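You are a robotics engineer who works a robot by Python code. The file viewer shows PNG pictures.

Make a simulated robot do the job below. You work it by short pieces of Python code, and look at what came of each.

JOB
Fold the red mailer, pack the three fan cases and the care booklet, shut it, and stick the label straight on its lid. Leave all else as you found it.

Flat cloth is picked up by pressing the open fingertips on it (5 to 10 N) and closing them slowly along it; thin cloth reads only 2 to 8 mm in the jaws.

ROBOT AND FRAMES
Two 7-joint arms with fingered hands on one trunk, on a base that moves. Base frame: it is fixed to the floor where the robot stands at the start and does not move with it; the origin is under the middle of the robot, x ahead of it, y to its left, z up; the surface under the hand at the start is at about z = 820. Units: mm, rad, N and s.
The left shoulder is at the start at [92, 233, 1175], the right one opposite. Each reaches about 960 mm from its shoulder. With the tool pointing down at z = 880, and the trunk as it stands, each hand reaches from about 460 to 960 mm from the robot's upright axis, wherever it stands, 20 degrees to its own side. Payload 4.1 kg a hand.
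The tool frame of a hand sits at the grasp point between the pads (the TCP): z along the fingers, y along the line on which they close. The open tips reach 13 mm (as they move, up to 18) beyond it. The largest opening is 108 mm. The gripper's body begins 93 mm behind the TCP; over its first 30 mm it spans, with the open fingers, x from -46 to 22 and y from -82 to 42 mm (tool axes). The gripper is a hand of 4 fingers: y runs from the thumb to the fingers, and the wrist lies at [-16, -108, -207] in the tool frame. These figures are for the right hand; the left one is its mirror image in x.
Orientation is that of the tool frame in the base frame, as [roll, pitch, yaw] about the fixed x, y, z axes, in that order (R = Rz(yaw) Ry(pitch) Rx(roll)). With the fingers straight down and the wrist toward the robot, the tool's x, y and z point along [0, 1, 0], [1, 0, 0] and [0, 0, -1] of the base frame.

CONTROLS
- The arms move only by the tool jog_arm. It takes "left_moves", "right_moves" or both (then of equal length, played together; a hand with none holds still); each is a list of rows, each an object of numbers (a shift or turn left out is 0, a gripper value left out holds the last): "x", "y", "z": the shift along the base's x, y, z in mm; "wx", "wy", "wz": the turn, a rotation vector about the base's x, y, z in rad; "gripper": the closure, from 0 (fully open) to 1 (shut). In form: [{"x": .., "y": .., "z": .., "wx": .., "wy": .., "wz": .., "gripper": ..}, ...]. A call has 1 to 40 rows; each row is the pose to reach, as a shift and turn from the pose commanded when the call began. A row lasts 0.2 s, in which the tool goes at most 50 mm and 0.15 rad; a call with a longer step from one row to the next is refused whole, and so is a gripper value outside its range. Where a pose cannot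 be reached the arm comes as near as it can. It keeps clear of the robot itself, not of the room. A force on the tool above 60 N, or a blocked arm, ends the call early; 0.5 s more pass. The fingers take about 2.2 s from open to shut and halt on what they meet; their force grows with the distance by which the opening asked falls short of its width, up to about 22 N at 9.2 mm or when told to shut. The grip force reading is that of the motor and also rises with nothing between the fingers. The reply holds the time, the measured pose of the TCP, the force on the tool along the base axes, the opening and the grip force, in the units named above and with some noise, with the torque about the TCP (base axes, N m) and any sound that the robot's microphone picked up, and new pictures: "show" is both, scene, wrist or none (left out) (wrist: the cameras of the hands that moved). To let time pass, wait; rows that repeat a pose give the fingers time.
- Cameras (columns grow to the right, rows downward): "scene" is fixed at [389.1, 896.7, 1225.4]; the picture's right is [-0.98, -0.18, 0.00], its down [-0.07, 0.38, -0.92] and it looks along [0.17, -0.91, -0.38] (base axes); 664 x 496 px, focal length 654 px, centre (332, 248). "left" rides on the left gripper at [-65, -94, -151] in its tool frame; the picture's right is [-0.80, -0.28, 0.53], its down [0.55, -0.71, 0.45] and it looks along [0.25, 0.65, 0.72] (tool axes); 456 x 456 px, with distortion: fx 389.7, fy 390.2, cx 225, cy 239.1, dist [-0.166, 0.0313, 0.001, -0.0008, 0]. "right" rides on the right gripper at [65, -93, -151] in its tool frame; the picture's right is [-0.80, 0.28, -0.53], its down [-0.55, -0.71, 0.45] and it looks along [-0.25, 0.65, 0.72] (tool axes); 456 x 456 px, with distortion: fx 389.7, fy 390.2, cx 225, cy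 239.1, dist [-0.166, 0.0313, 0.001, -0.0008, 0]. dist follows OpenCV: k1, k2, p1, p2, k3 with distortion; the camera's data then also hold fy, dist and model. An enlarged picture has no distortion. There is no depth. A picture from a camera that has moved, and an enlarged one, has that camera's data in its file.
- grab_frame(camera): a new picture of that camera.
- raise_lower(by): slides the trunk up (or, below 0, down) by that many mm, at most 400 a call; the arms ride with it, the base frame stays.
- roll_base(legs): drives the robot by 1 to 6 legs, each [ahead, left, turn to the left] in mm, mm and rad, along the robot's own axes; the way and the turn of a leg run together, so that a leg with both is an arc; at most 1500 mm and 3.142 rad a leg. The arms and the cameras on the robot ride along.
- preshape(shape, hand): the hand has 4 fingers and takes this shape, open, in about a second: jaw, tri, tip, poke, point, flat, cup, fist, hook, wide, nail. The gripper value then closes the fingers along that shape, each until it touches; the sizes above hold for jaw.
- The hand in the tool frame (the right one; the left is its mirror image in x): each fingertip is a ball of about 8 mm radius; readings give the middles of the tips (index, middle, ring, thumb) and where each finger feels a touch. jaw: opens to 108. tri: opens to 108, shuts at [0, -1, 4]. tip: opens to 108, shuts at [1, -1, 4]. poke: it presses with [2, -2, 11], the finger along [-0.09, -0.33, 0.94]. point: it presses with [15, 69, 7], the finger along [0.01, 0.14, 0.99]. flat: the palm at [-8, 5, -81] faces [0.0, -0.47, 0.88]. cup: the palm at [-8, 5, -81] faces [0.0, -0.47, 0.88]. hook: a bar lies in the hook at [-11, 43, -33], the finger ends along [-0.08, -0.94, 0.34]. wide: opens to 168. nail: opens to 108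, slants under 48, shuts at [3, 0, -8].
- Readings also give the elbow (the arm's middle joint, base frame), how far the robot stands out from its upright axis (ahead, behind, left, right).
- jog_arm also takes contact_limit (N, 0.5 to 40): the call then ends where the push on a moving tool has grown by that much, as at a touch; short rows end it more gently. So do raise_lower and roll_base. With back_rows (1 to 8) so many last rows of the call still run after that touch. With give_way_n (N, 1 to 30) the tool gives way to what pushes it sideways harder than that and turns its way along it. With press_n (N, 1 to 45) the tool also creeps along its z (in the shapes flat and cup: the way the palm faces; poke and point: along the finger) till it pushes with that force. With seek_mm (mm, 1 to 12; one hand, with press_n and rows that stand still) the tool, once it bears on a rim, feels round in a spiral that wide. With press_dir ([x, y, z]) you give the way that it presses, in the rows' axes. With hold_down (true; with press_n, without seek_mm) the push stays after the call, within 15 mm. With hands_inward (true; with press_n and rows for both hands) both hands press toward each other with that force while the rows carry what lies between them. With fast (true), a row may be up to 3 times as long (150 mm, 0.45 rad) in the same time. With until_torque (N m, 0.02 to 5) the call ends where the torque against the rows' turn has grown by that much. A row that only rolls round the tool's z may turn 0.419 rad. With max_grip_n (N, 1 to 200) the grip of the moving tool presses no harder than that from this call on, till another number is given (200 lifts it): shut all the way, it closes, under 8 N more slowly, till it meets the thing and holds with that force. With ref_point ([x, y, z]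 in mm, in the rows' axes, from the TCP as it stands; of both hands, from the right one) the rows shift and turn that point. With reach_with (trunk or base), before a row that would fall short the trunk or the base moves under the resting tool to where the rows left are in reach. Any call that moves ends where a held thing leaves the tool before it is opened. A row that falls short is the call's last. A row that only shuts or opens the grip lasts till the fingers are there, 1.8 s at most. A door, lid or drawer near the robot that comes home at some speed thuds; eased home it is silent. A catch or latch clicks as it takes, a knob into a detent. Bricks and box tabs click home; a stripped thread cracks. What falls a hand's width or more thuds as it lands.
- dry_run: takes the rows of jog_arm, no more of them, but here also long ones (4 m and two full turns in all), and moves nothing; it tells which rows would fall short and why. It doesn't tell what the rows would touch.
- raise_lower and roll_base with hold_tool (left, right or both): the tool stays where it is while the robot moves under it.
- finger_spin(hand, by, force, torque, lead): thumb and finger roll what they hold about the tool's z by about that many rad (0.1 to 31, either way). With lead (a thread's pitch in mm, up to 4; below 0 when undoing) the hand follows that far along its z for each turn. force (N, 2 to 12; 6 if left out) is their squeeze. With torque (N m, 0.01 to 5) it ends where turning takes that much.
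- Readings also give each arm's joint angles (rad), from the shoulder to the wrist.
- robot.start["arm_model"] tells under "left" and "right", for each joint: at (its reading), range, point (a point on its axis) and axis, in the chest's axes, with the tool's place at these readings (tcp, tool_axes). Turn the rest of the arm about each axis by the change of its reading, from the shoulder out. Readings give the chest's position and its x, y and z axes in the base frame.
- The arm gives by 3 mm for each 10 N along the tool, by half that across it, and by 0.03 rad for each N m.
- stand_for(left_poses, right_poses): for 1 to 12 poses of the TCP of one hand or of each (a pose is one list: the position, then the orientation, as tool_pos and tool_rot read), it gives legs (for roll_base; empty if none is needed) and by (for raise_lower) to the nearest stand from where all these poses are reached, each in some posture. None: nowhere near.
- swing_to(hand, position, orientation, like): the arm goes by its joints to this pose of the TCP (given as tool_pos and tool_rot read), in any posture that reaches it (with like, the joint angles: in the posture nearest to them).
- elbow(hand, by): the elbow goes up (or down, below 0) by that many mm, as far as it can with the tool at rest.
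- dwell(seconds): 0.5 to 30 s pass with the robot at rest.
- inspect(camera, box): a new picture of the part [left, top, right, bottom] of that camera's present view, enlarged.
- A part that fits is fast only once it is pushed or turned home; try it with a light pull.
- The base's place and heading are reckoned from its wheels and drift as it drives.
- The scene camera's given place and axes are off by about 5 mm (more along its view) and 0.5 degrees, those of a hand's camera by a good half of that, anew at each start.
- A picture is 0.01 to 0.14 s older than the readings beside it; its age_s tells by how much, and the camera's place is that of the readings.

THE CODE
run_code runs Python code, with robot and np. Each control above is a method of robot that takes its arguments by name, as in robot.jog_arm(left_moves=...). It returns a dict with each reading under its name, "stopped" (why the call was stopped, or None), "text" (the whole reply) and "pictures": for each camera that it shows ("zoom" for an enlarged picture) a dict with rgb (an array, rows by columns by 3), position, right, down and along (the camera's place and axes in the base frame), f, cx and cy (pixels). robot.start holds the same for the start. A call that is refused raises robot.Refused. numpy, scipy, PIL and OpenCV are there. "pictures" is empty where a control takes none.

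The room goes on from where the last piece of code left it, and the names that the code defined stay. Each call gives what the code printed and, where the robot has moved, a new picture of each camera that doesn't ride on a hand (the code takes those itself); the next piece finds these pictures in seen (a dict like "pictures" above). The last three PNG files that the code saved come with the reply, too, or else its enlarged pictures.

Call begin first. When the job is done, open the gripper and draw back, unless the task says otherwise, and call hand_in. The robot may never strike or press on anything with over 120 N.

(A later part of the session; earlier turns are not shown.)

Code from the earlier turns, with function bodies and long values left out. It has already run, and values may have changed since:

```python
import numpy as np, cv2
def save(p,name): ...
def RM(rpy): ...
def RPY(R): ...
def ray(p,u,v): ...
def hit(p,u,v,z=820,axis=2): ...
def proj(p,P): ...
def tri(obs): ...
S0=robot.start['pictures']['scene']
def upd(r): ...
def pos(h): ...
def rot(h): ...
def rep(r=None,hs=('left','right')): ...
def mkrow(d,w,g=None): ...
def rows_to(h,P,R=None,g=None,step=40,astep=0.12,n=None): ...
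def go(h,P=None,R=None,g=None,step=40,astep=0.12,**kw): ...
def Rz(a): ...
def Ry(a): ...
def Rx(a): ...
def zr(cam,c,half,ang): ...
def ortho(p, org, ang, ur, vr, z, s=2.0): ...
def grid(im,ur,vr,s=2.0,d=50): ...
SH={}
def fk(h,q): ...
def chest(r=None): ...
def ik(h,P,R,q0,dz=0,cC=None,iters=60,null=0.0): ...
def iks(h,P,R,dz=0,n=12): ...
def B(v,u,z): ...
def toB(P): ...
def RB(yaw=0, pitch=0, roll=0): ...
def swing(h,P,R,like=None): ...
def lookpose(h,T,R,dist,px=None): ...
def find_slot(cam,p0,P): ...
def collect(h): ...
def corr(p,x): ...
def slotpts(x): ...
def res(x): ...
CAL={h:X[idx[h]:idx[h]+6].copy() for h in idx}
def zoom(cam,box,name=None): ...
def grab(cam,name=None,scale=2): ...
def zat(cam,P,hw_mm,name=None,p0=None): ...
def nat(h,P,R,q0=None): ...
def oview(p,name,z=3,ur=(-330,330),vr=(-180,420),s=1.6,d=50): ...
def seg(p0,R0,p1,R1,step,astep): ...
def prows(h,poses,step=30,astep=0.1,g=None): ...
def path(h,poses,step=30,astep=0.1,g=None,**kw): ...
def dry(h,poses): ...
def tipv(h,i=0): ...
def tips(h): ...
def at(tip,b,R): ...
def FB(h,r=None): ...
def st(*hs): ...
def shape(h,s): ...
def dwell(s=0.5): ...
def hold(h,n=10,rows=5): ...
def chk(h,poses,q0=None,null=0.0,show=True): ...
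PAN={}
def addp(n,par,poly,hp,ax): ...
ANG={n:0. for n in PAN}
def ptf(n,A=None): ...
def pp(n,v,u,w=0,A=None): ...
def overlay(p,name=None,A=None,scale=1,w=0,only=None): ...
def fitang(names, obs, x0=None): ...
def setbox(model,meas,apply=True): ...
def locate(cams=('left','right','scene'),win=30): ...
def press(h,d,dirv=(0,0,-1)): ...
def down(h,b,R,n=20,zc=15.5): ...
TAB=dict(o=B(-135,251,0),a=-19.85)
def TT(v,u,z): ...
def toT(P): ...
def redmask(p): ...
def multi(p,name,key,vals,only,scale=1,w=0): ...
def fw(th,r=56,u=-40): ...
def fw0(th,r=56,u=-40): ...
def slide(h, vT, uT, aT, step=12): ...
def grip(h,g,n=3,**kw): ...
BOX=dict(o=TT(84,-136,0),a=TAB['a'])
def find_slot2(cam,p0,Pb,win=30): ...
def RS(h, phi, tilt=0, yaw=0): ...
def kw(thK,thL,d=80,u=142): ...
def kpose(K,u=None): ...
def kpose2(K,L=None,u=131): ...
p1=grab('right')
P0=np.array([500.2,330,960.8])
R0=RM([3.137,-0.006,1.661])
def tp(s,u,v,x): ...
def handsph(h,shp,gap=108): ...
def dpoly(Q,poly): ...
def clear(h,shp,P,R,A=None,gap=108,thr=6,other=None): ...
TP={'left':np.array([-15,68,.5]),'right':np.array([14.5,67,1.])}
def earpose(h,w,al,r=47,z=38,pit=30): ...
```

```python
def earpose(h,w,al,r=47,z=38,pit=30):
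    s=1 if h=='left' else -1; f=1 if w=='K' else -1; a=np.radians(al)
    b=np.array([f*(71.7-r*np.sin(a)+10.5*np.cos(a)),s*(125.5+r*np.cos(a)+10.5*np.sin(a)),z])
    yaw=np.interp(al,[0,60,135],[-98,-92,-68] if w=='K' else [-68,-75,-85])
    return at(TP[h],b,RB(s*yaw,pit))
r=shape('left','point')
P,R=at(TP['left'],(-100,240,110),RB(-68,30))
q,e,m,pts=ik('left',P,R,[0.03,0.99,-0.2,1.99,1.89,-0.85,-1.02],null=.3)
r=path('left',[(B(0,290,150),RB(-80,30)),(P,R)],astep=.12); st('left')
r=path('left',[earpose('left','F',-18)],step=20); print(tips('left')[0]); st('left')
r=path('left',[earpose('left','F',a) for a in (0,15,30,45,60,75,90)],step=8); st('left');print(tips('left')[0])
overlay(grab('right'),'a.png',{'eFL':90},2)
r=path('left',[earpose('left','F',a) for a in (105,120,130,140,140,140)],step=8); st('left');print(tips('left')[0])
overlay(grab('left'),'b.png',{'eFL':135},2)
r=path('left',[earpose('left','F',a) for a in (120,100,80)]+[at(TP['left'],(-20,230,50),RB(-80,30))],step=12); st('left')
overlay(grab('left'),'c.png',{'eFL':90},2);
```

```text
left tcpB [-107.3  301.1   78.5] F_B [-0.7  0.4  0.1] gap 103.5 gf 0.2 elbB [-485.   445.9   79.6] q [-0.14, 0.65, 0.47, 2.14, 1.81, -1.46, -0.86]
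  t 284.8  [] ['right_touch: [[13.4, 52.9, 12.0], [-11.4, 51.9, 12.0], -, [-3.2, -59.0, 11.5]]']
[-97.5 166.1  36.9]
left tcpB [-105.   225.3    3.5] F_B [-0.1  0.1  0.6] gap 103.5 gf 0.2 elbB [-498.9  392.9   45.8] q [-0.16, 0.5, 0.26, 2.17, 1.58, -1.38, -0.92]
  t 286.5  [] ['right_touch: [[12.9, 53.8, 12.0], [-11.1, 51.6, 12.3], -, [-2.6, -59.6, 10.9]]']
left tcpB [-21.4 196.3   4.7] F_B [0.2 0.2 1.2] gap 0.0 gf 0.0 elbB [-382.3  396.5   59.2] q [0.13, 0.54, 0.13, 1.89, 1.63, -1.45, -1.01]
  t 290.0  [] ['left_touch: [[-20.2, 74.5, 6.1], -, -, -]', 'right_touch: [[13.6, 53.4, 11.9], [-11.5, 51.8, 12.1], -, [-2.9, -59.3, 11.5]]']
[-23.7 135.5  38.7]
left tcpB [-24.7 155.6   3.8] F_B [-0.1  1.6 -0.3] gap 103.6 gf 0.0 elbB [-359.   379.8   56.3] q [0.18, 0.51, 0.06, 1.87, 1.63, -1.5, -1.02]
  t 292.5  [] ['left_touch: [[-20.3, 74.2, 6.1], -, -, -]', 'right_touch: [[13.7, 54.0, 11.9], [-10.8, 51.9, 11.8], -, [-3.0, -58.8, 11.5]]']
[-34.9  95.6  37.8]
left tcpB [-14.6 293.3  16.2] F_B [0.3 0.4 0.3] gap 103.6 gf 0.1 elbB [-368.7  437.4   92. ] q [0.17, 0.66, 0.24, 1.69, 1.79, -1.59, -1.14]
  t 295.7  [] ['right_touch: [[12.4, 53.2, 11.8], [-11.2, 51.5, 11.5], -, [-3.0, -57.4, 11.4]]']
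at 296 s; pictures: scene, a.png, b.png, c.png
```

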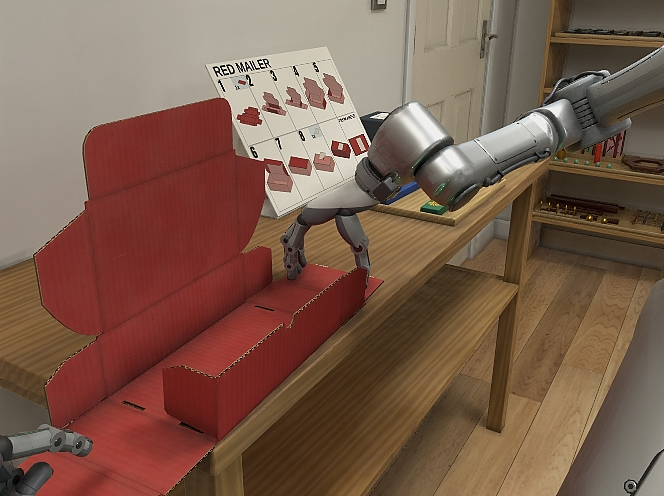

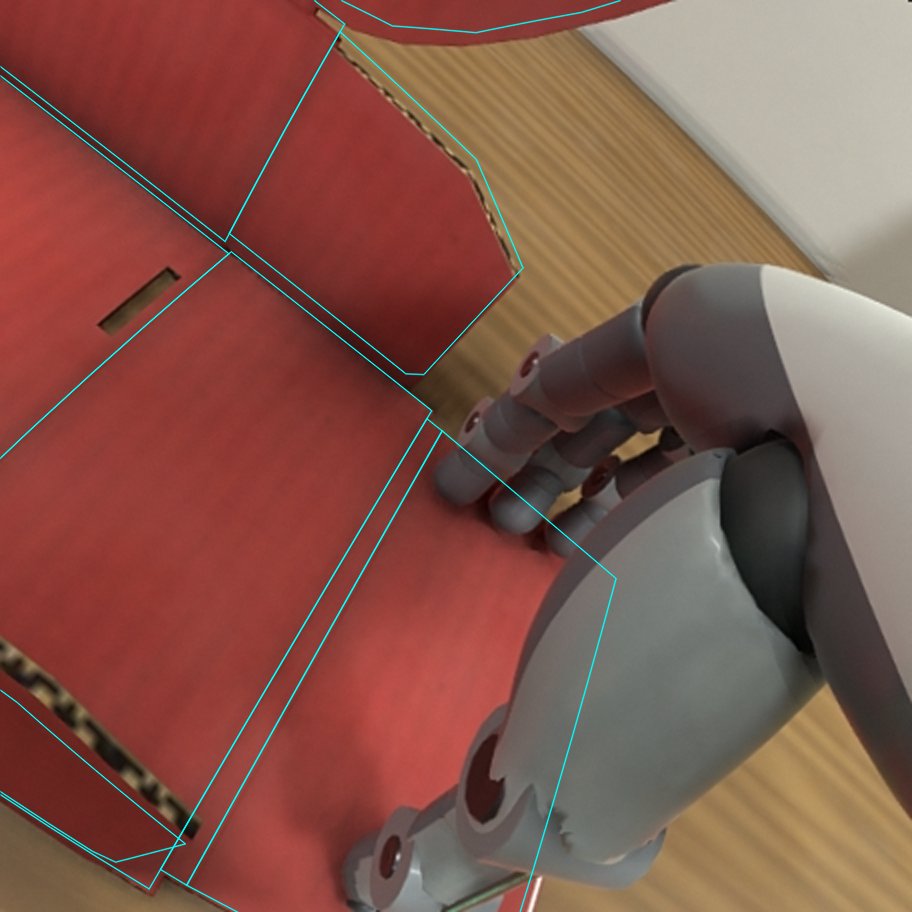

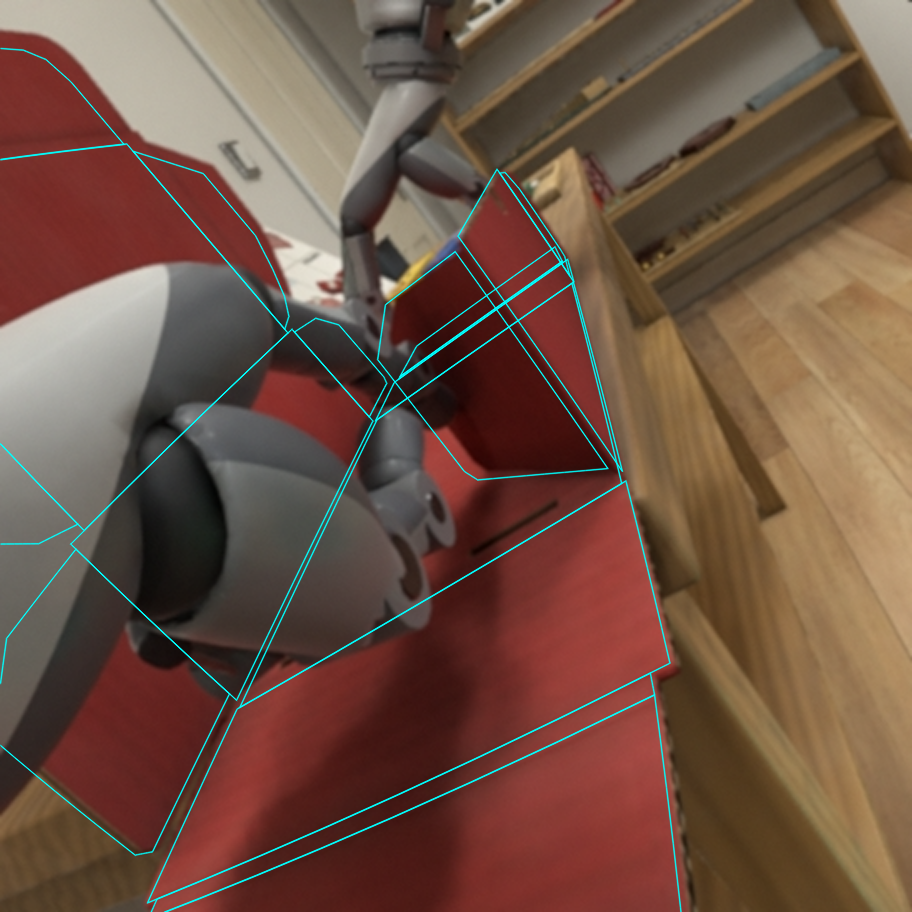

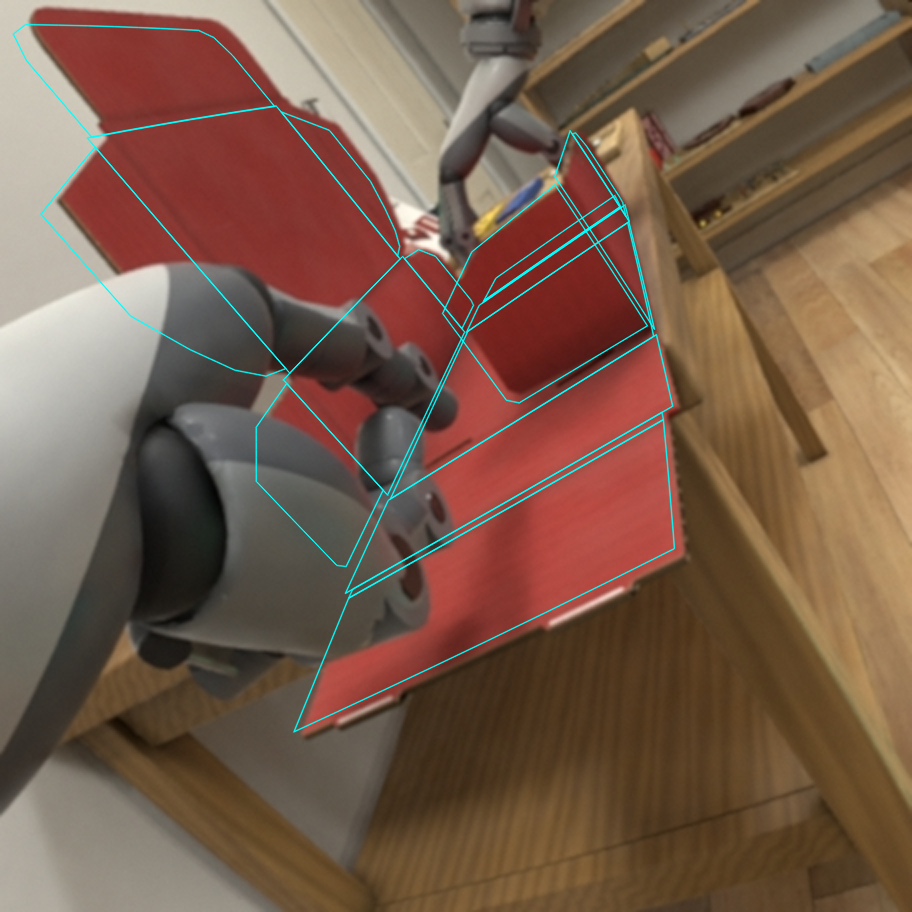

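```python
ANG['eFL']=97;ANG['lid']=4
r=path('left',[at(TP['left'],(50,240,50),RB(-90,30)),at(TP['left'],(98,225,42),RB(-98,30)),earpose('left','K',-18)],step=20); st('left');print(tips('left')[0])
r=path('left',[earpose('left','K',a) for a in (0,15,30,45,60)],step=8); st('left');print(tips('left')[0])
overlay(grab('scene'),'a.png',{'eKL':60},1)
r=path('left',[earpose('left','K',a) for a in (75,90,105,120,132,132,132)],step=8); st('left');print(tips('left')[0])
overlay(grab('scene'),'b.png',{'eKL':132},1)
r=path('left',[earpose('left','K',a) for a in (115,100,80)]+[at(TP['left'],(20,230,60),RB(-80,30))],step=12); st('left')
z=zat('scene',B(0,125,35),100); overlay(z,'c.png',{'eKL':90},1,1.5);
```

```text
left tcpB [118.7 221.3   4.5] F_B [0.1 0.7 0. ] gap 103.6 gf 0.0 elbB [-172.3  353.5  176. ] q [0.76, 0.56, -0.01, 0.88, 1.68, -1.82, -1.54]
  t 298.2  [] ['right_touch: [[12.6, 53.8, 11.5], [-11.0, 51.9, 12.1], -, [-3.6, -58.9, 11.1]]']
[ 96.4 166.2  38. ]
left tcpB [ 53.1 219.3   4.4] F_B [ 1.1  1.  -0.9] gap 0.0 gf 0.1 elbB [-267.7  384.4  106.4] q [0.44, 0.57, 0.08, 1.41, 1.72, -1.7, -1.26]
  t 300.7  [] ['left_touch: [[-21.1, 73.1, 6.0], -, -, -]', 'right_touch: [[13.7, 53.6, 12.1], [-11.5, 52.6, 11.7], -, [-3.7, -59.4, 10.9]]']
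[ 37.3 162.   38. ]
left tcpB [ 21.4 161.8   5.8] F_B [-0.1  0.9  0.6] gap 103.6 gf 0.0 elbB [-361.7  359.2   43.7] q [0.18, 0.44, 0.09, 1.9, 1.43, -1.34, -0.88]
  t 303.9  [] ['left_touch: [[-12.3, 73.6, 5.9], -, -, -]', 'right_touch: [[12.9, 53.1, 12.9], [-11.5, 52.3, 12.6], -, [-3.2, -59.2, 11.4]]']
[ 28.2 102.9  39.7]
left tcpB [ 26.9 290.8  25.5] F_B [ 0.  -0.8 -0.1] gap 103.6 gf 0.1 elbB [-331.2  428.5  102.7] q [0.28, 0.66, 0.22, 1.58, 1.76, -1.61, -1.15]
  t 307.4  [] ['right_touch: [[12.3, 54.3, 11.7], [-10.5, 52.5, 12.6], -, [-2.9, -59.1, 10.7]]']
at 307 s; pictures: scene, a.png, b.png, c.png
```

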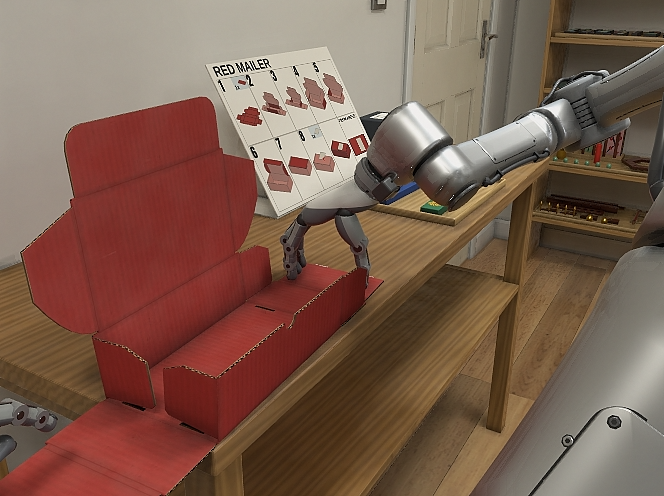

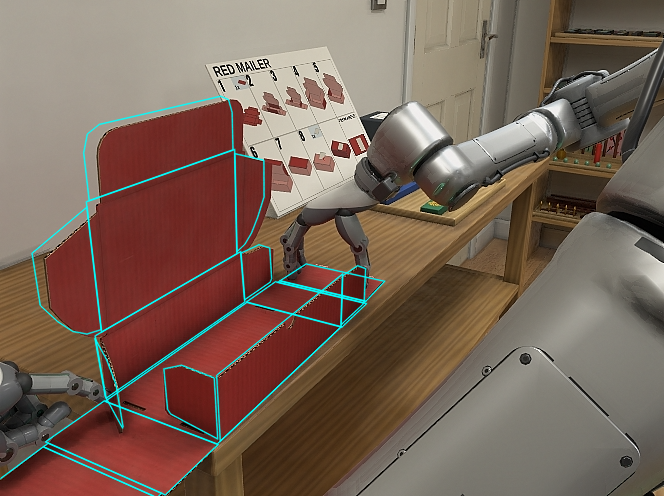

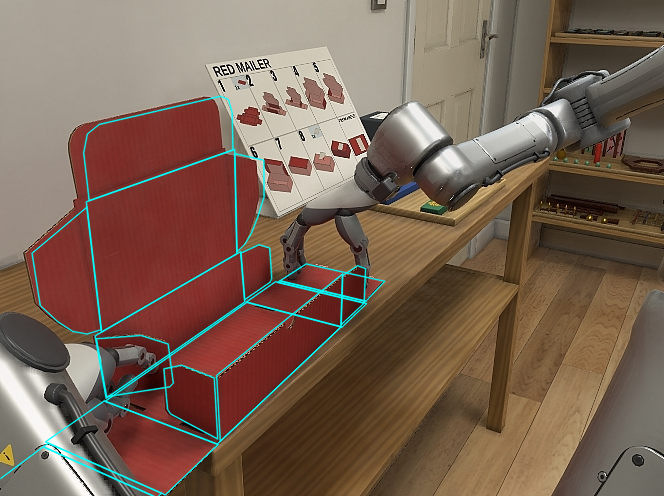

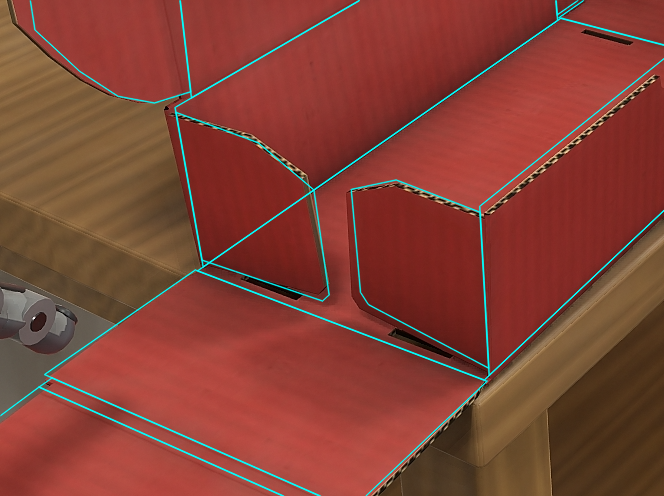

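```python
ANG['eKL']=89;ANG['K']=85;ANG['lid']=1
r=path('left',[at(TP['left'],(-10,230,170),RB(-75,20))])
r=shape('left','jaw'); r=grip('left',0.2)
R=RB(-65,0)
print(clear('left','jaw',B(-8,25,14),R,gap=88,thr=15))
r=nat('left',B(-12,40,150),R); st('left')
r=go('left',B(-8,25,60),R); down('left',(-8,25),R,15); st('left')
r=go('right',pos('right')+[0,0,30],step=10); r=go('right',B(-40,-290,140),RB(30,10)); st('right')
r=shape('right','point')
locate(('scene','left'))
for w in 'FK':
    for al in (-18,60,132):
        A={'e'+w+'R':max(al,0)}; 
        if w=='K': A['eFR']=90
        print(w,al,clear('right','point',*earpose('right',w,al),A,other=('left','jaw',pos('left'),rot('left'),88)))
q=chk('right',[at(TP['right'],(-100,-240,110),RB(68,30))]+[earpose('right','F',a) for a in (-15,60,135)]+[earpose('right','K',a) for a in (-15,60,135)],[0.1,0.6,0,1.9,1.6,-1.3,-1.0],null=.1)
```

```text
base:m2=-1 base:i2=-0 base:t2=0 TABLE:m2=2
left tcpB [-12.9  40.2 150.4] F_B [ 0.3 -0.   1.3] gap 86.5 gf 0.1 elbB [-182.1  456.8  330.7] q [1.03, 1.07, -1.03, 2.28, 1.21, -1.02, 0.36]
  t 313.6  [] ['right_touch: [[12.9, 54.1, 11.6], [-10.2, 50.8, 12.2], -, [-3.7, -58.1, 11.5]]']
touch at 16.1 mean force [1.94, 1.5, 11.91] tips [[4.0, -26.0, 12.0], [22.0, -18.0, 12.0], [38.0, -14.0, 16.0], [-24.0, 71.0, 11.0]]
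left tcpB [-8.1 23.  14.8] F_B [ 1.   2.1 11.6] gap 85.5 gf 0.0 elbB [-195.9  437.4  237.3] q [0.82, 0.92, -1.16, 2.13, 0.9, -0.89, 0.32]
  t 320.2  [] ['left_touch: [-, [10.4, 50.2, 12.9], -, [2.3, -57.1, 11.7]]', 'right_touch: [-, [-11.1, 50.9, 12.5], -, [-1.6, -57.2, 10.8]]']
right tcpB [ -38.7 -290.6  141.2] F_B [-0.2  1.4 -0.8] gap 85.2 gf 0.1 elbB [-369.7 -643.   360.1] q [0.72, 1.42, -1.03, 2.44, 0.63, -0.78, 0.94]
  t 323.2  [] ['left_touch: [-, [10.3, 51.5, 12.4], -, [2.8, -57.3, 10.9]]']
   left 2 [  36.8 -121.3    3. ]
too few
F -18 
F 60 eFR:i2=-1
F 132 eFR:i2=-1 eFR:i1=4
K -18 
K 60 eKR:i2=-3 eKR:i1=3
K 132 eKR:i2=1
  [-0.02, 0.75, 0.09, 2.23, 1.7, -1.2, -0.76] err 0.0 m 0.29 elb [-492.3 -539.8  102. ] wr [-167.3 -488.6  202.5]
  [-0.01, 0.65, -0.16, 2.19, 1.48, -1.06, -0.79] err 0.0 m 0.32 elb [-489.  -503.5   71.6] wr [-161.3 -416.8  130.5]
  [0.22, 0.66, -0.25, 1.95, 1.63, -1.11, -0.91] err 0.0 m 0.56 elb [-401.4 -505.9   89.2] wr [ -72.7 -413.1  130.5]
  [0.38, 0.61, -0.39, 1.83, 1.69, -1.16, -0.98] err 0.0 m 0.68 elb [-341.  -483.5   98.1] wr [ -22.7 -357.1  130.5]
  [0.92, 0.49, -0.44, 0.8, 1.93, -1.59, -1.57] err 0.0 m 0.41 elb [-174.3 -410.2  209.6] wr [ 160.1 -417.1  130.5]
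  [0.64, 0.64, -0.44, 1.37, 1.94, -1.35, -1.29] err 0.0 m 0.66 elb [-259.9 -480.8  156.1] wr [  75.9 -412.6  130.5]
  [0.41, 0.71, -0.56, 1.89, 1.5, -0.77, -0.7] err 0.0 m 0.62 elb [-339.5 -510.4  120.8] wr [ -36.2 -348.3  130.5]
at 325 s; pictures: scene, 435_zoom.png, 437_zoom.png, 438_zoom.png
```

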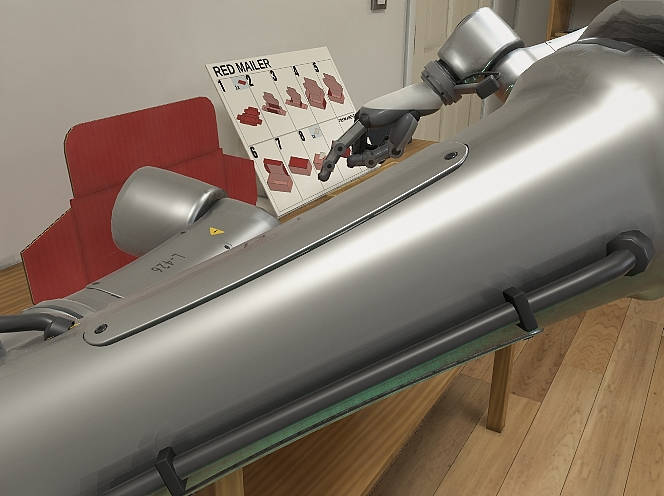

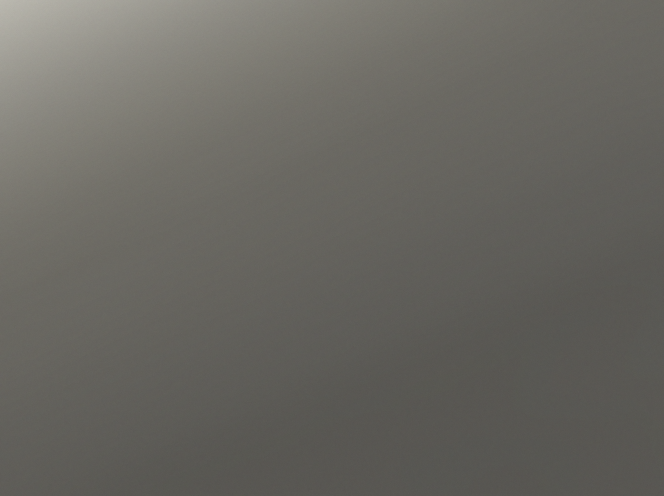

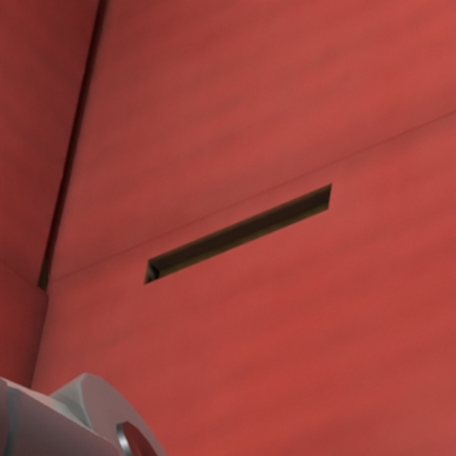

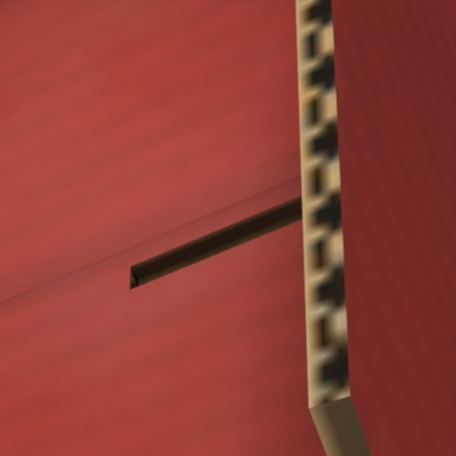

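```python
S0c=corr(S0,CAL['scene'])
for n,uv,z in [('card bl',(279,218),823),('card br',(381,166),823),('tray fl',(455,224),821),('tray bl',(328,200),821),('tray fr',(505,179),838),('tray br',(392,163),838)]:
    P=hit(S0c,*uv,z); print(n,toT(P),toB(P))
def earpose(h,w,al,r=47,z=38,pit=22):
    s=1 if h=='left' else -1; f=1 if w=='K' else -1; a=np.radians(al)
    b=np.array([f*(71.7-r*np.sin(a)+10.5*np.cos(a))+(3 if w=='K' else 0),s*(125.5+r*np.cos(a)+10.5*np.sin(a)),z])
    yaw=np.interp(al,[0,60,135],[-88,-85,-64] if w=='K' else [-68,-75,-85])
    return at(TP[h],b,RB(s*yaw,pit))
for w in 'FK':
    for al in (-18,0,30,60,90,132):
        A={'e'+w+'R':max(al,0)}; 
        if w=='K': A['eFR']=90
        print(w,al,clear('right','point',*earpose('right',w,al),A,other=('left','jaw',pos('left'),rot('left'),88)))
q=chk('right',[at(TP['right'],(-100,-240,110),RB(68,22))]+[earpose('right','F',a) for a in (-15,60,135)]+[earpose('right','K',a) for a in (-15,60,135)],null=0)
```

```text
card bl [ 316.3 -559.5    2. ] [ 212.7 -436.9    2. ]
card br [ 320.7 -986.7    2. ] [ 196.  -863.8    2. ]
tray fl [  29.8 -704.3    0. ] [ -80.6 -567.4    0. ]
tray bl [ 297.5 -703.7    0. ] [ 186.8 -580.     0. ]
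tray fr [  23.2 -981.6   17. ] [-100.8 -844.    17. ]
tray br [ 286.3 -973.7   17. ] [ 162.4 -849.1   17. ]
F -18 
F 0 eFR:i2=-1 eFR:i1=-1
F 30 eFR:i2=-1 eFR:i1=2
F 60 eFR:i2=-1 eFR:i1=4
F 90 eFR:i2=-1 eFR:i1=4
F 132 eFR:i2=-1 eFR:i1=2
K -18 
K 0 eKR:i1=-6 eKR:i2=-5
K 30 eKR:i2=-2 eKR:i1=-2
K 60 eKR:i2=-1 eKR:i1=2
K 90 eKR:i2=-1 eKR:i1=4
K 132 eKR:i2=-1 eKR:i1=5
  [1.37, 1.56, -2.16, 2.23, 0.56, 0.31, 0.47] err 0.1 m 0.29 elb [-366.2 -632.1  460.1] wr [-161.5 -474.5  237.2]
  [0.83, 1.35, -1.55, 2.25, 0.92, -0.02, 0.07] err 0.0 m 0.26 elb [-344.5 -627.8  341.4] wr [-155.5 -402.6  165.1]
  [1.44, 1.14, -2.23, 2.0, 1.0, 0.38, 0.15] err 0.0 m 0.34 elb [-226.9 -557.3  424.7] wr [ -68.7 -398.3  165.1]
  [1.54, 0.93, -2.32, 1.87, 0.9, 0.5, 0.29] err 0.1 m 0.24 elb [-171.8 -495.8  431.9] wr [ -21.3 -341.9  165.2]
  [1.53, 0.69, -2.56, 1.17, 0.79, 1.06, 0.64] err 0.0 m 0.0 elb [-130. -426.  399.] wr [ 119.4 -409.5  165.1]
  [1.58, 0.84, -2.5, 1.54, 0.82, 0.82, 0.47] err 0.0 m 0.07 elb [-152.9 -466.8  433.6] wr [  49.  -400.3  165.1]
  [0.92, 1.05, -1.41, 1.98, 1.06, -0.18, 0.08] err 0.0 m 0.53 elb [-258.4 -566.8  288.7] wr [ -43.6 -329.2  165.1]
at 325 s; pictures: none, as the robot has not moved
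```

```python
P,R=at(TP['right'],(-100,-240,130),RB(68,22))
q,e,m,pts=ik('right',P,R,[0.3,0.85,-0.2,2.2,1.6,-1.1,-0.6],null=0); print(q,e)
r=swing('right',P,R,q); st('right')
r=path('right',[earpose('right','F',-20)],step=20); print(tips('right')[0]); st('right')
r=path('right',[earpose('right','F',a) for a in (0,15,30,45,60,75,90,105,120,133,133,133)],step=8); st('right');print(tips('right')[0])
overlay(grab('left'),'a.png',{'eFR':133},2)
r=path('right',[earpose('right','F',a) for a in (115,100,80)]+[at(TP['right'],(-20,-230,50),RB(80,22))],step=12); st('right')
overlay(grab('left'),'b.png',{'eFR':90},2);
```

```text
[ 0.1  1.  -0.   2.3  1.7 -1.1 -0.6] 0.001491184488924518
right tcpB [-109.4 -303.6  106.4] F_B [-0.2 -0.2 -1.1] gap 0.0 gf 0.1 elbB [-471.2 -599.2  174. ] q [0.06, 1.0, -0.03, 2.32, 1.68, -1.07, -0.57]
  t 327.6  [] ['left_touch: [-, [11.5, 50.8, 12.7], -, [2.7, -57.0, 11.2]]']
[ -99.2 -164.5   40.1]
right tcpB [-108.5 -228.1   14.9] F_B [-0.1  0.6 -0.3] gap 0.0 gf 0.1 elbB [-469.7 -547.7  110.6] q [0.06, 0.82, -0.31, 2.28, 1.35, -0.98, -0.57]
  t 329.4  [] ['left_touch: [[-13.1, 51.7, 12.8], [11.2, 51.0, 12.9], -, [2.3, -54.6, 11.8]]']
right tcpB [ -21.  -165.9   13.3] F_B [ 0.8 -1.2  1.3] gap 103.6 gf 0.1 elbB [-327.  -501.8  119.8] q [0.44, 0.68, -0.47, 1.92, 1.58, -1.14, -0.82]
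  t 334.6  [] ['left_touch: [[-12.6, 55.3, 11.6], [10.8, 51.6, 11.6], -, [2.3, -54.3, 11.7]]', 'right_touch: [[19.8, 72.0, 6.1], -, -, -]']
[ -29.8 -103.4   38.2]
right tcpB [ -15.6 -292.9   25.3] F_B [ 1.3 -0.4  0.5] gap 103.6 gf 0.1 elbB [-367.6 -551.4  145.7] q [0.35, 0.84, -0.27, 1.84, 1.77, -1.23, -0.97]
  t 337.8  [] ['left_touch: [[-13.4, 55.4, 11.6], [10.9, 51.6, 12.4], -, [2.8, -56.2, 11.9]]']
at 338 s; pictures: scene, a.png, b.png
```

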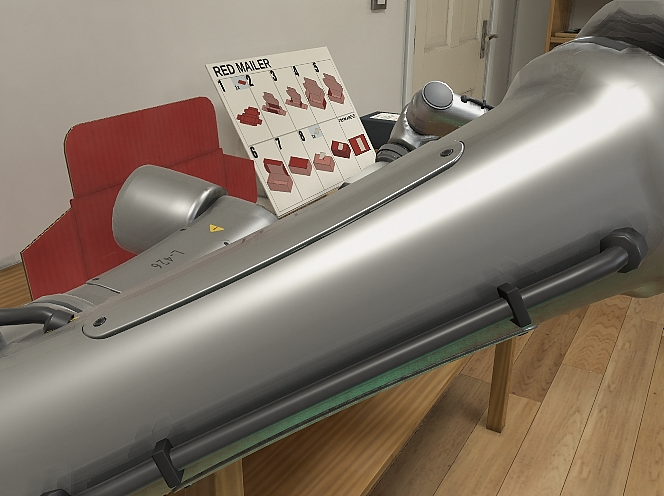

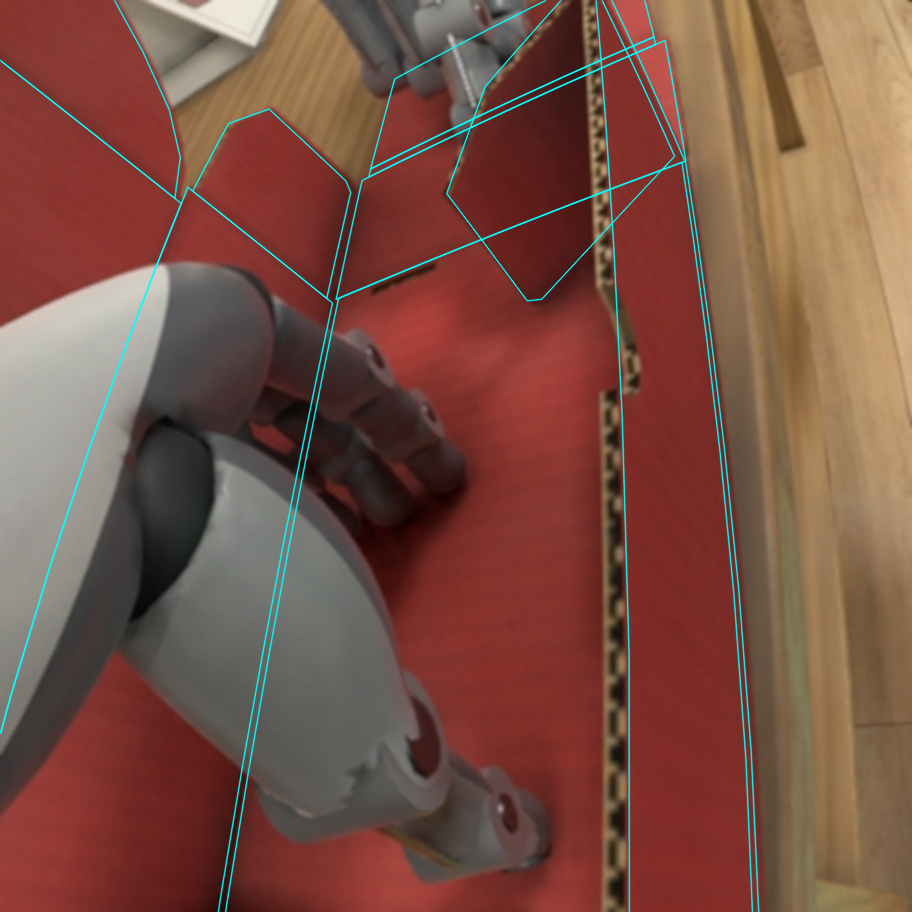

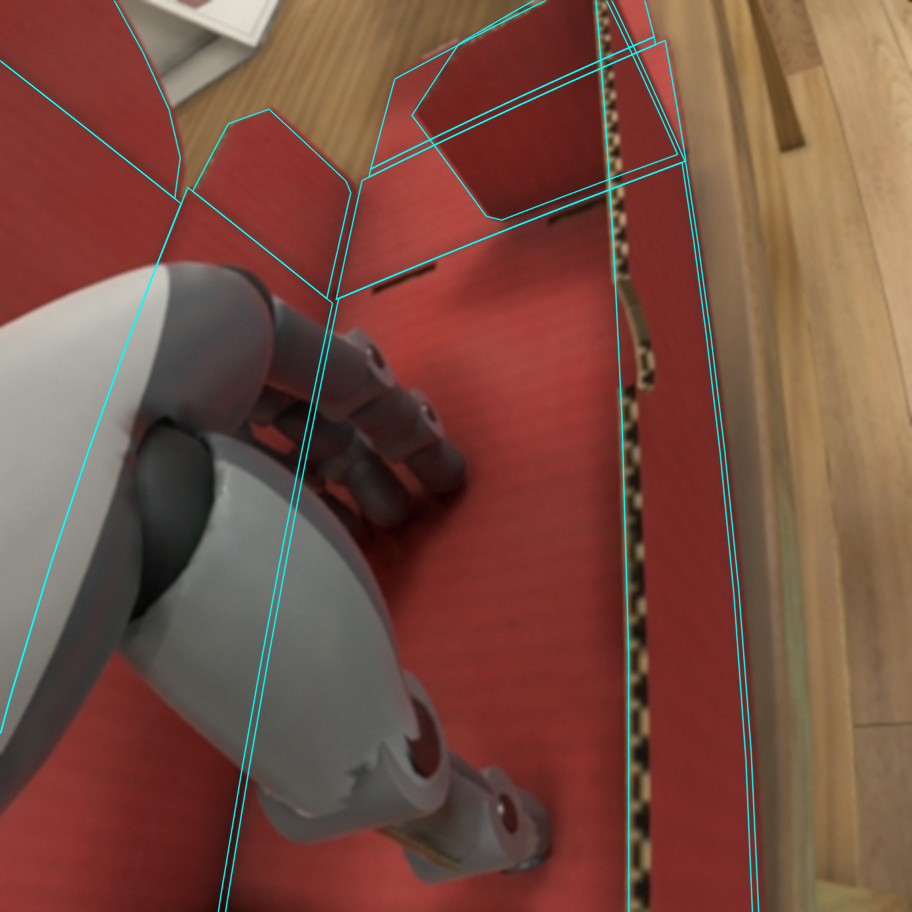

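```python
ANG['eFR']=90
r=path('right',[at(TP['right'],(50,-235,50),RB(85,22)),at(TP['right'],(106,-225,42),RB(88,22)),earpose('right','K',-26)],step=20); st('right');print(tips('right')[0])
r=path('right',[earpose('right','K',a) for a in (-12,0,15,30,45,60,75,90,105,120,134,134,134)],step=8); st('right');print(tips('right')[0])
overlay(grab('left'),'a.png',{'eKR':133},2)
r=path('right',[earpose('right','K',a) for a in (115,100,80)]+[at(TP['right'],(20,-230,60),RB(75,22))],step=12); st('right')
overlay(grab('left'),'b.png',{'eKR':90},2);
```

```text
right tcpB [ 116.2 -227.3   12.3] F_B [-0.   0.7 -0.3] gap 103.6 gf 0.1 elbB [-214.4 -446.6  176.8] q [0.77, 0.56, -0.4, 1.22, 1.74, -1.4, -1.22]
  t 341.3  [] ['left_touch: [-, [11.7, 51.4, 11.7], -, [2.0, -56.0, 11.3]]']
[ 104.  -163.5   37.7]
right tcpB [  18.7 -162.6   14.1] F_B [-0.5 -1.4  0.6] gap 103.6 gf 0.0 elbB [-348.  -481.1   91. ] q [0.37, 0.61, -0.47, 1.99, 1.18, -0.99, -0.45]
  t 347.1  [] ['left_touch: [[-13.2, 55.1, 12.1], [11.1, 51.0, 12.3], -, [2.4, -55.8, 12.1]]', 'right_touch: [[11.4, 74.8, 5.1], -, -, -]']
[ 33.1 -99.5  39.9]
right tcpB [  17.7 -294.5   35.9] F_B [-0.   1.   0.3] gap 103.6 gf 0.0 elbB [-346.3 -545.3  152. ] q [0.41, 0.82, -0.29, 1.78, 1.73, -1.19, -0.91]
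  t 350.8  [] ['left_touch: [[-13.2, 55.0, 11.8], [11.6, 51.3, 12.0], -, [2.0, -56.3, 12.4]]']
at 351 s; pictures: scene, a.png, b.png
```

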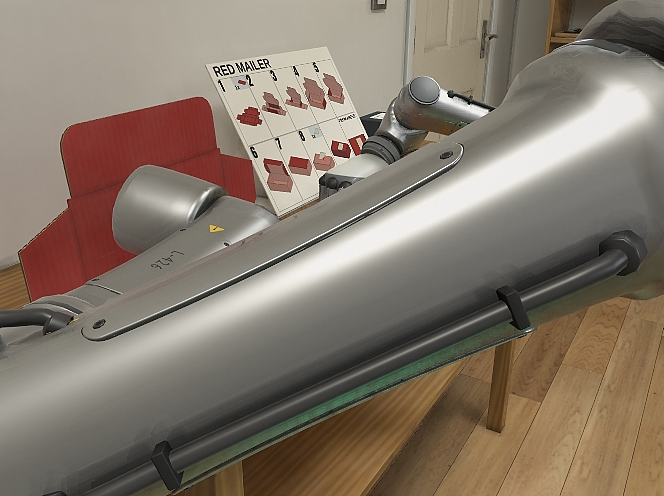

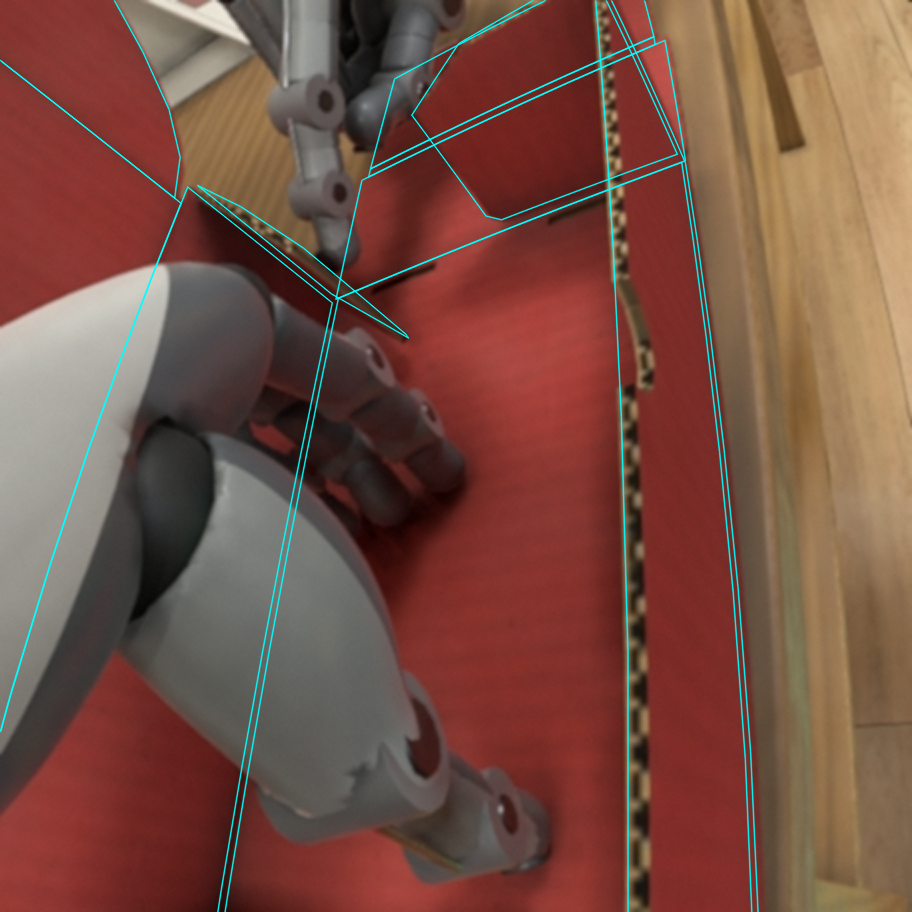

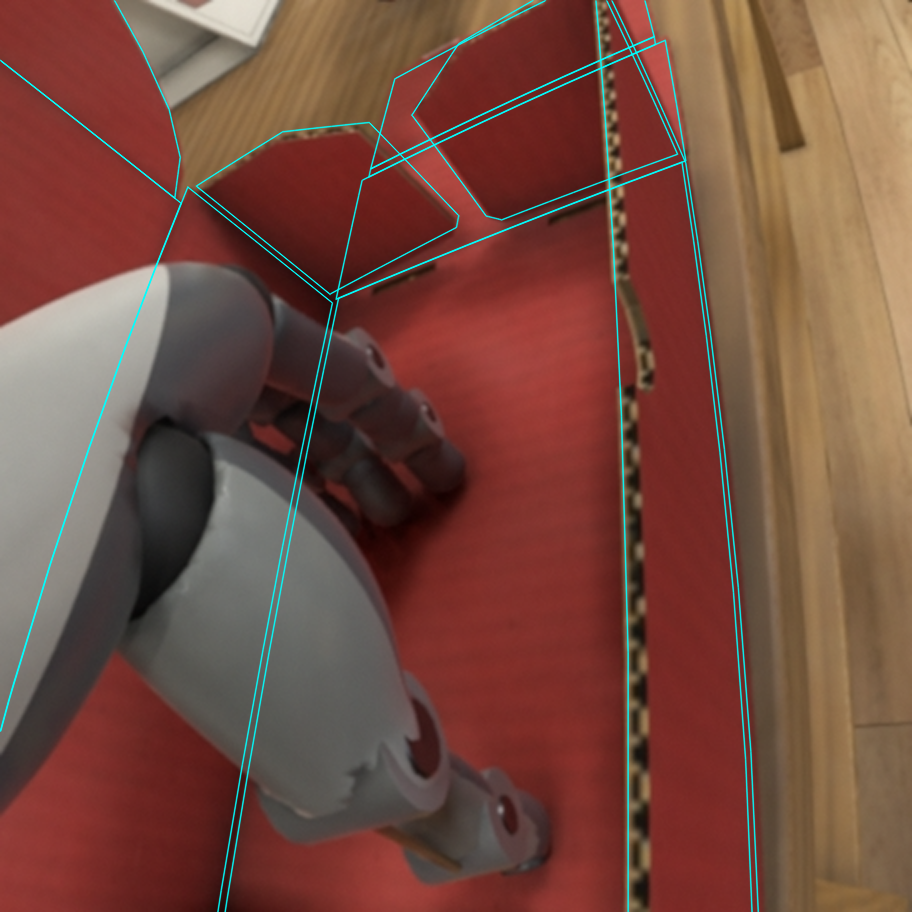

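```python
ANG['eKR']=91
r=path('right',[at(TP['right'],(-10,-260,170),RB(70,15))])
r=go('left',pos('left')+[0,0,25],step=10); r=go('left',B(-15,40,140),step=30); r=go('left',B(-30,200,170),RB(-75,15)); st('left')
r=shape('right','jaw'); r=grip('right',0.2)
R=RB(62,0)
print(clear('right','jaw',B(-8,-38,14),R,gap=88,thr=15))
r=nat('right',B(-12,-45,150),R); st('right')
locate(('right','left','scene'))
r=go('right',B(-8,-38,60),R); down('right',(-8,-38),R,24); st('right')
r=shape('left','point')
def sw(h,th,ga,d,v=-5,off=9.5):
    n='L' if h=='left' else 'R'; s=1 if h=='left' else -1
    return pp('i'+n,v,s*(208.3+d),-off,{'o'+n:th,'s'+n:ga/2,'i'+n:ga/2})
R=RB(-85,45)
ps=[at(TP['left'],(-5,330,40),R),at(TP['left'],(-5,315,-25),R),at(TP['left'],(-5,270,-25),R)]+[at(TP['left'],sw('left',t,min(14,t*.7),60),R) for t in (0,30,60,90)]
chk('left',ps,[0.2,0.6,0.1,1.7,1.7,-1.4,-1.1],null=.05)
for t in (0,30,60,90): print(clear('left','point',*at(TP['left'],sw('left',t,min(14,t*.7),60),R),{'oL':t,'sL':min(7,t*.35),'iL':min(7,t*.35)},other=('right','jaw',pos('right'),rot('right'),88)))
```

```text
left tcpB [-30.5 200.9 170.8] F_B [1.2 0.4 0.1] gap 86.7 gf 0.1 elbB [-330.   561.2  399.5] q [0.7, 1.55, -0.73, 2.22, 2.08, -0.69, -0.66]
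  t 357.3  [] []
base:m2=-1 base:i2=-0 base:t2=0 TABLE:m2=2
right tcpB [-11.6 -45.9 150.4] F_B [0.2 0.5 0.4] gap 89.1 gf 0.1 elbB [-162.  -474.6  331.1] q [1.2, 0.79, -1.19, 2.17, 1.09, -1.03, 0.52]
  t 362.4  [] []
   right 0 [ 38.4 122.7   3. ]
   left 0 [ 38.3 122.5   3. ]
   left 2 [  38.4 -123.1    3. ]
   left 3 [ -37.8 -123.1    3. ]
shift [ 0.4 -0.2] rot -0.01 res 0.8 n 4
BOX [618.2 287.5 821. ] -17.05
touch at 14.5 mean force [0.76, -0.33, 19.08] tips [[7.0, 12.0, 10.0], [25.0, 4.0, 12.0], [41.0, -3.0, 14.0], [-27.0, -85.0, 10.0]]
right tcpB [ -8.3 -36.   13.8] F_B [-0.4 -0.4 20.3] gap 85.0 gf 4.3 elbB [-181.8 -458.2  240.3] q [1.0, 0.69, -1.32, 2.0, 0.83, -0.89, 0.47]
  t 368.9  [] ['right_touch: [[12.5, 53.3, 12.1], [-9.8, 52.2, 12.1], -, [-2.3, -57.6, 10.6]]']
  [0.39, 0.81, 0.13, 0.94, 2.11, -1.83, -1.61] err 0.0 m 0.18 elb [-297.3  462.5  152.8] wr [  2.3 603.   62. ]
  [0.49, 0.75, 0.03, 0.67, 2.04, -1.85, -1.83] err 0.0 m 0.16 elb [-264.2  436.7  151.8] wr [  2.3 588.   -2.9]
  [0.38, 0.73, -0.01, 0.93, 2.11, -1.71, -1.72] err 0.0 m 0.3 elb [-297.1  437.2  127. ] wr [  2.4 543.   -3. ]
  [0.35, 0.75, -0.01, 1.02, 2.14, -1.67, -1.67] err 0.0 m 0.33 elb [-306.4  446.1  129.2] wr [  2.4 541.3  14. ]
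  [0.28, 0.83, 0.04, 1.35, 2.22, -1.55, -1.43] err 0.0 m 0.45 elb [-334.5  472.3  139.5] wr [  2.4 521.   99.3]
  [0.26, 0.82, 0.04, 1.59, 2.2, -1.42, -1.25] err 0.0 m 0.59 elb [-340.2  472.2  136.4] wr [  2.4 467.9 149.1]
  [0.27, 0.76, -0.02, 1.75, 2.11, -1.28, -1.12] err 0.0 m 0.73 elb [-333.1  454.1  121.4] wr [  2.4 397.  165.6]
iL:i2=-8 iL:i1=-7
iL:i2=-1 iL:i1=1
iL:i2=0
iL:i2=0
at 371 s; pictures: scene, 470_zoom.png, 471_zoom.png, 472_zoom.png
```

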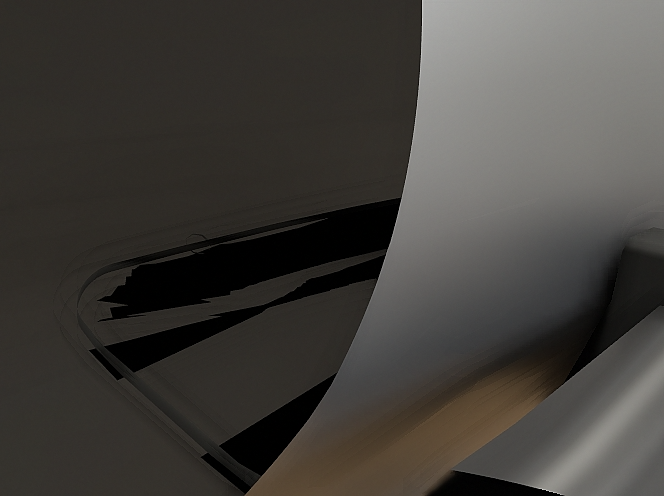

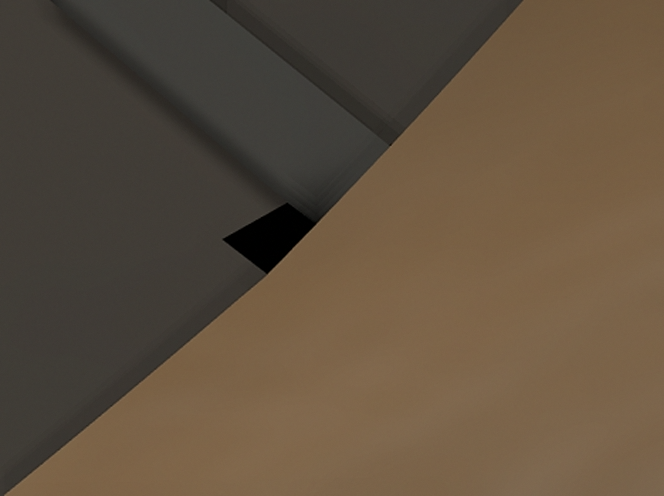

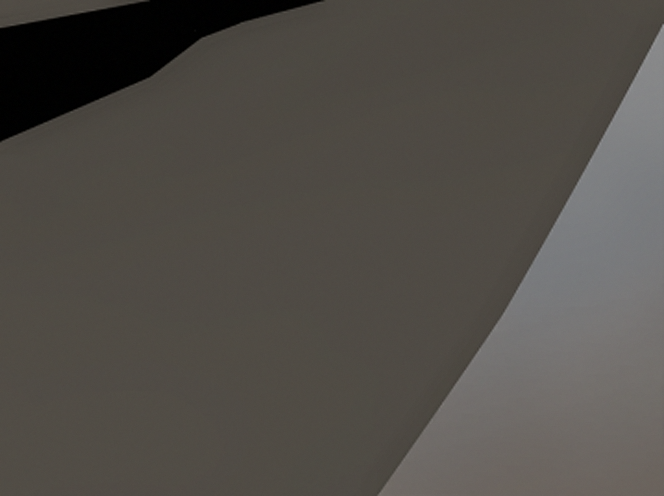

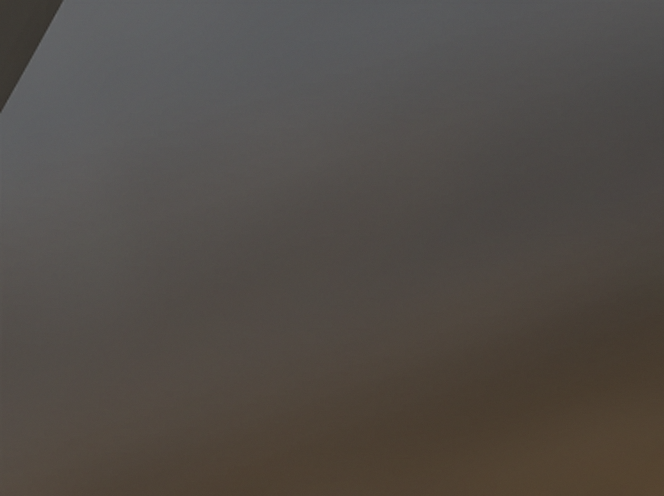

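```python
R=RB(-68,45); TL=TP['left']
P,_=at(TL,(-10,330,120),R)
q,e,m,pts=ik('left',P,R,[0.2,0.8,0.1,1.6,2.0,-1.4,-1.2]); print(q,e)
r=swing('left',P,R,q); st('left')
r=path('left',[at(TL,(-10,322,-28),R)]); r=path('left',[at(TL,(-5,270,-28),R)],step=12,contact_limit=4); st('left'); print(tips('left')[0])
r=path('left',[at(TL,sw('left',t,min(12,t*.7),61-t*0.1),R) for t in (0,10,20,30,40,50,60,70,80)],step=10); st('left'); print(tips('left')[0])
overlay(grab('right'),'a.png',{'oL':80,'sL':6,'iL':6},2)
r=path('left',[at(TL,sw('left',t,g_,52),R) for t,g_ in ((86,12),(90,14),(90,25),(90,35))],step=8); st('left'); print(tips('left')[0])
overlay(grab('right'),'b.png',{'oL':90,'sL':17,'iL':17},2);overlay(grab('left'),'c.png',{'oL':90,'sL':17,'iL':17},2);
```

```text
[ 0.1  0.9  0.3  1.5  2.2 -1.4 -1.3] 0.001574032840535846
left tcpB [-14.8 380.4  73. ] F_B [0.7 0.5 0.8] gap 0.0 gf 0.1 elbB [-411.6  491.8  135.7] q [0.05, 0.84, 0.35, 1.54, 2.17, -1.43, -1.25]
  t 373.4  [] ['right_touch: [[13.3, 53.0, 12.0], [-10.2, 51.0, 11.8], -, [-1.9, -57.5, 10.7]]']
left tcpB [-10.2 321.6 -76.1] F_B [-0.4  0.1  0.9] gap 0.0 gf 0.0 elbB [-397.9  425.1   72.4] q [0.09, 0.62, 0.24, 1.34, 2.0, -1.44, -1.52]
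  t 378.2  [] ['right_touch: [[13.4, 53.0, 11.9], [-9.4, 50.8, 11.6], -, [-1.9, -57.7, 11.2]]']
[ -5.5 272.  -28. ]
left tcpB [-11.3 202.5  88.3] F_B [-0.3  0.5 -0.3] gap 103.8 gf 0.1 elbB [-414.1  445.4   88.5] q [0.04, 0.69, 0.15, 2.0, 1.89, -1.09, -0.96]
  t 384.3  [] ['left_touch: [[-19.8, 73.8, 5.0], -, -, -]', 'right_touch: [[12.1, 53.6, 12.6], [-9.4, 51.1, 11.7], -, [-2.8, -58.2, 11.6]]']
[ -7.8 153.3 136.5]
left tcpB [ -7.9 155.6  83.3] F_B [1.1 1.7 0.1] gap 0.2 gf 0.0 elbB [-404.   430.9   75. ] q [0.07, 0.65, 0.06, 2.05, 1.79, -1.02, -0.9]
  t 386.4  [] ['left_touch: [[-19.7, 74.6, 5.0], -, -, -]', 'right_touch: [[12.7, 52.5, 12.7], [-10.2, 51.2, 12.2], -, [-2.8, -57.8, 11.1]]']
[ -4.5 104.5 132.2]
at 386 s; pictures: scene, a.png, b.png, c.png
```

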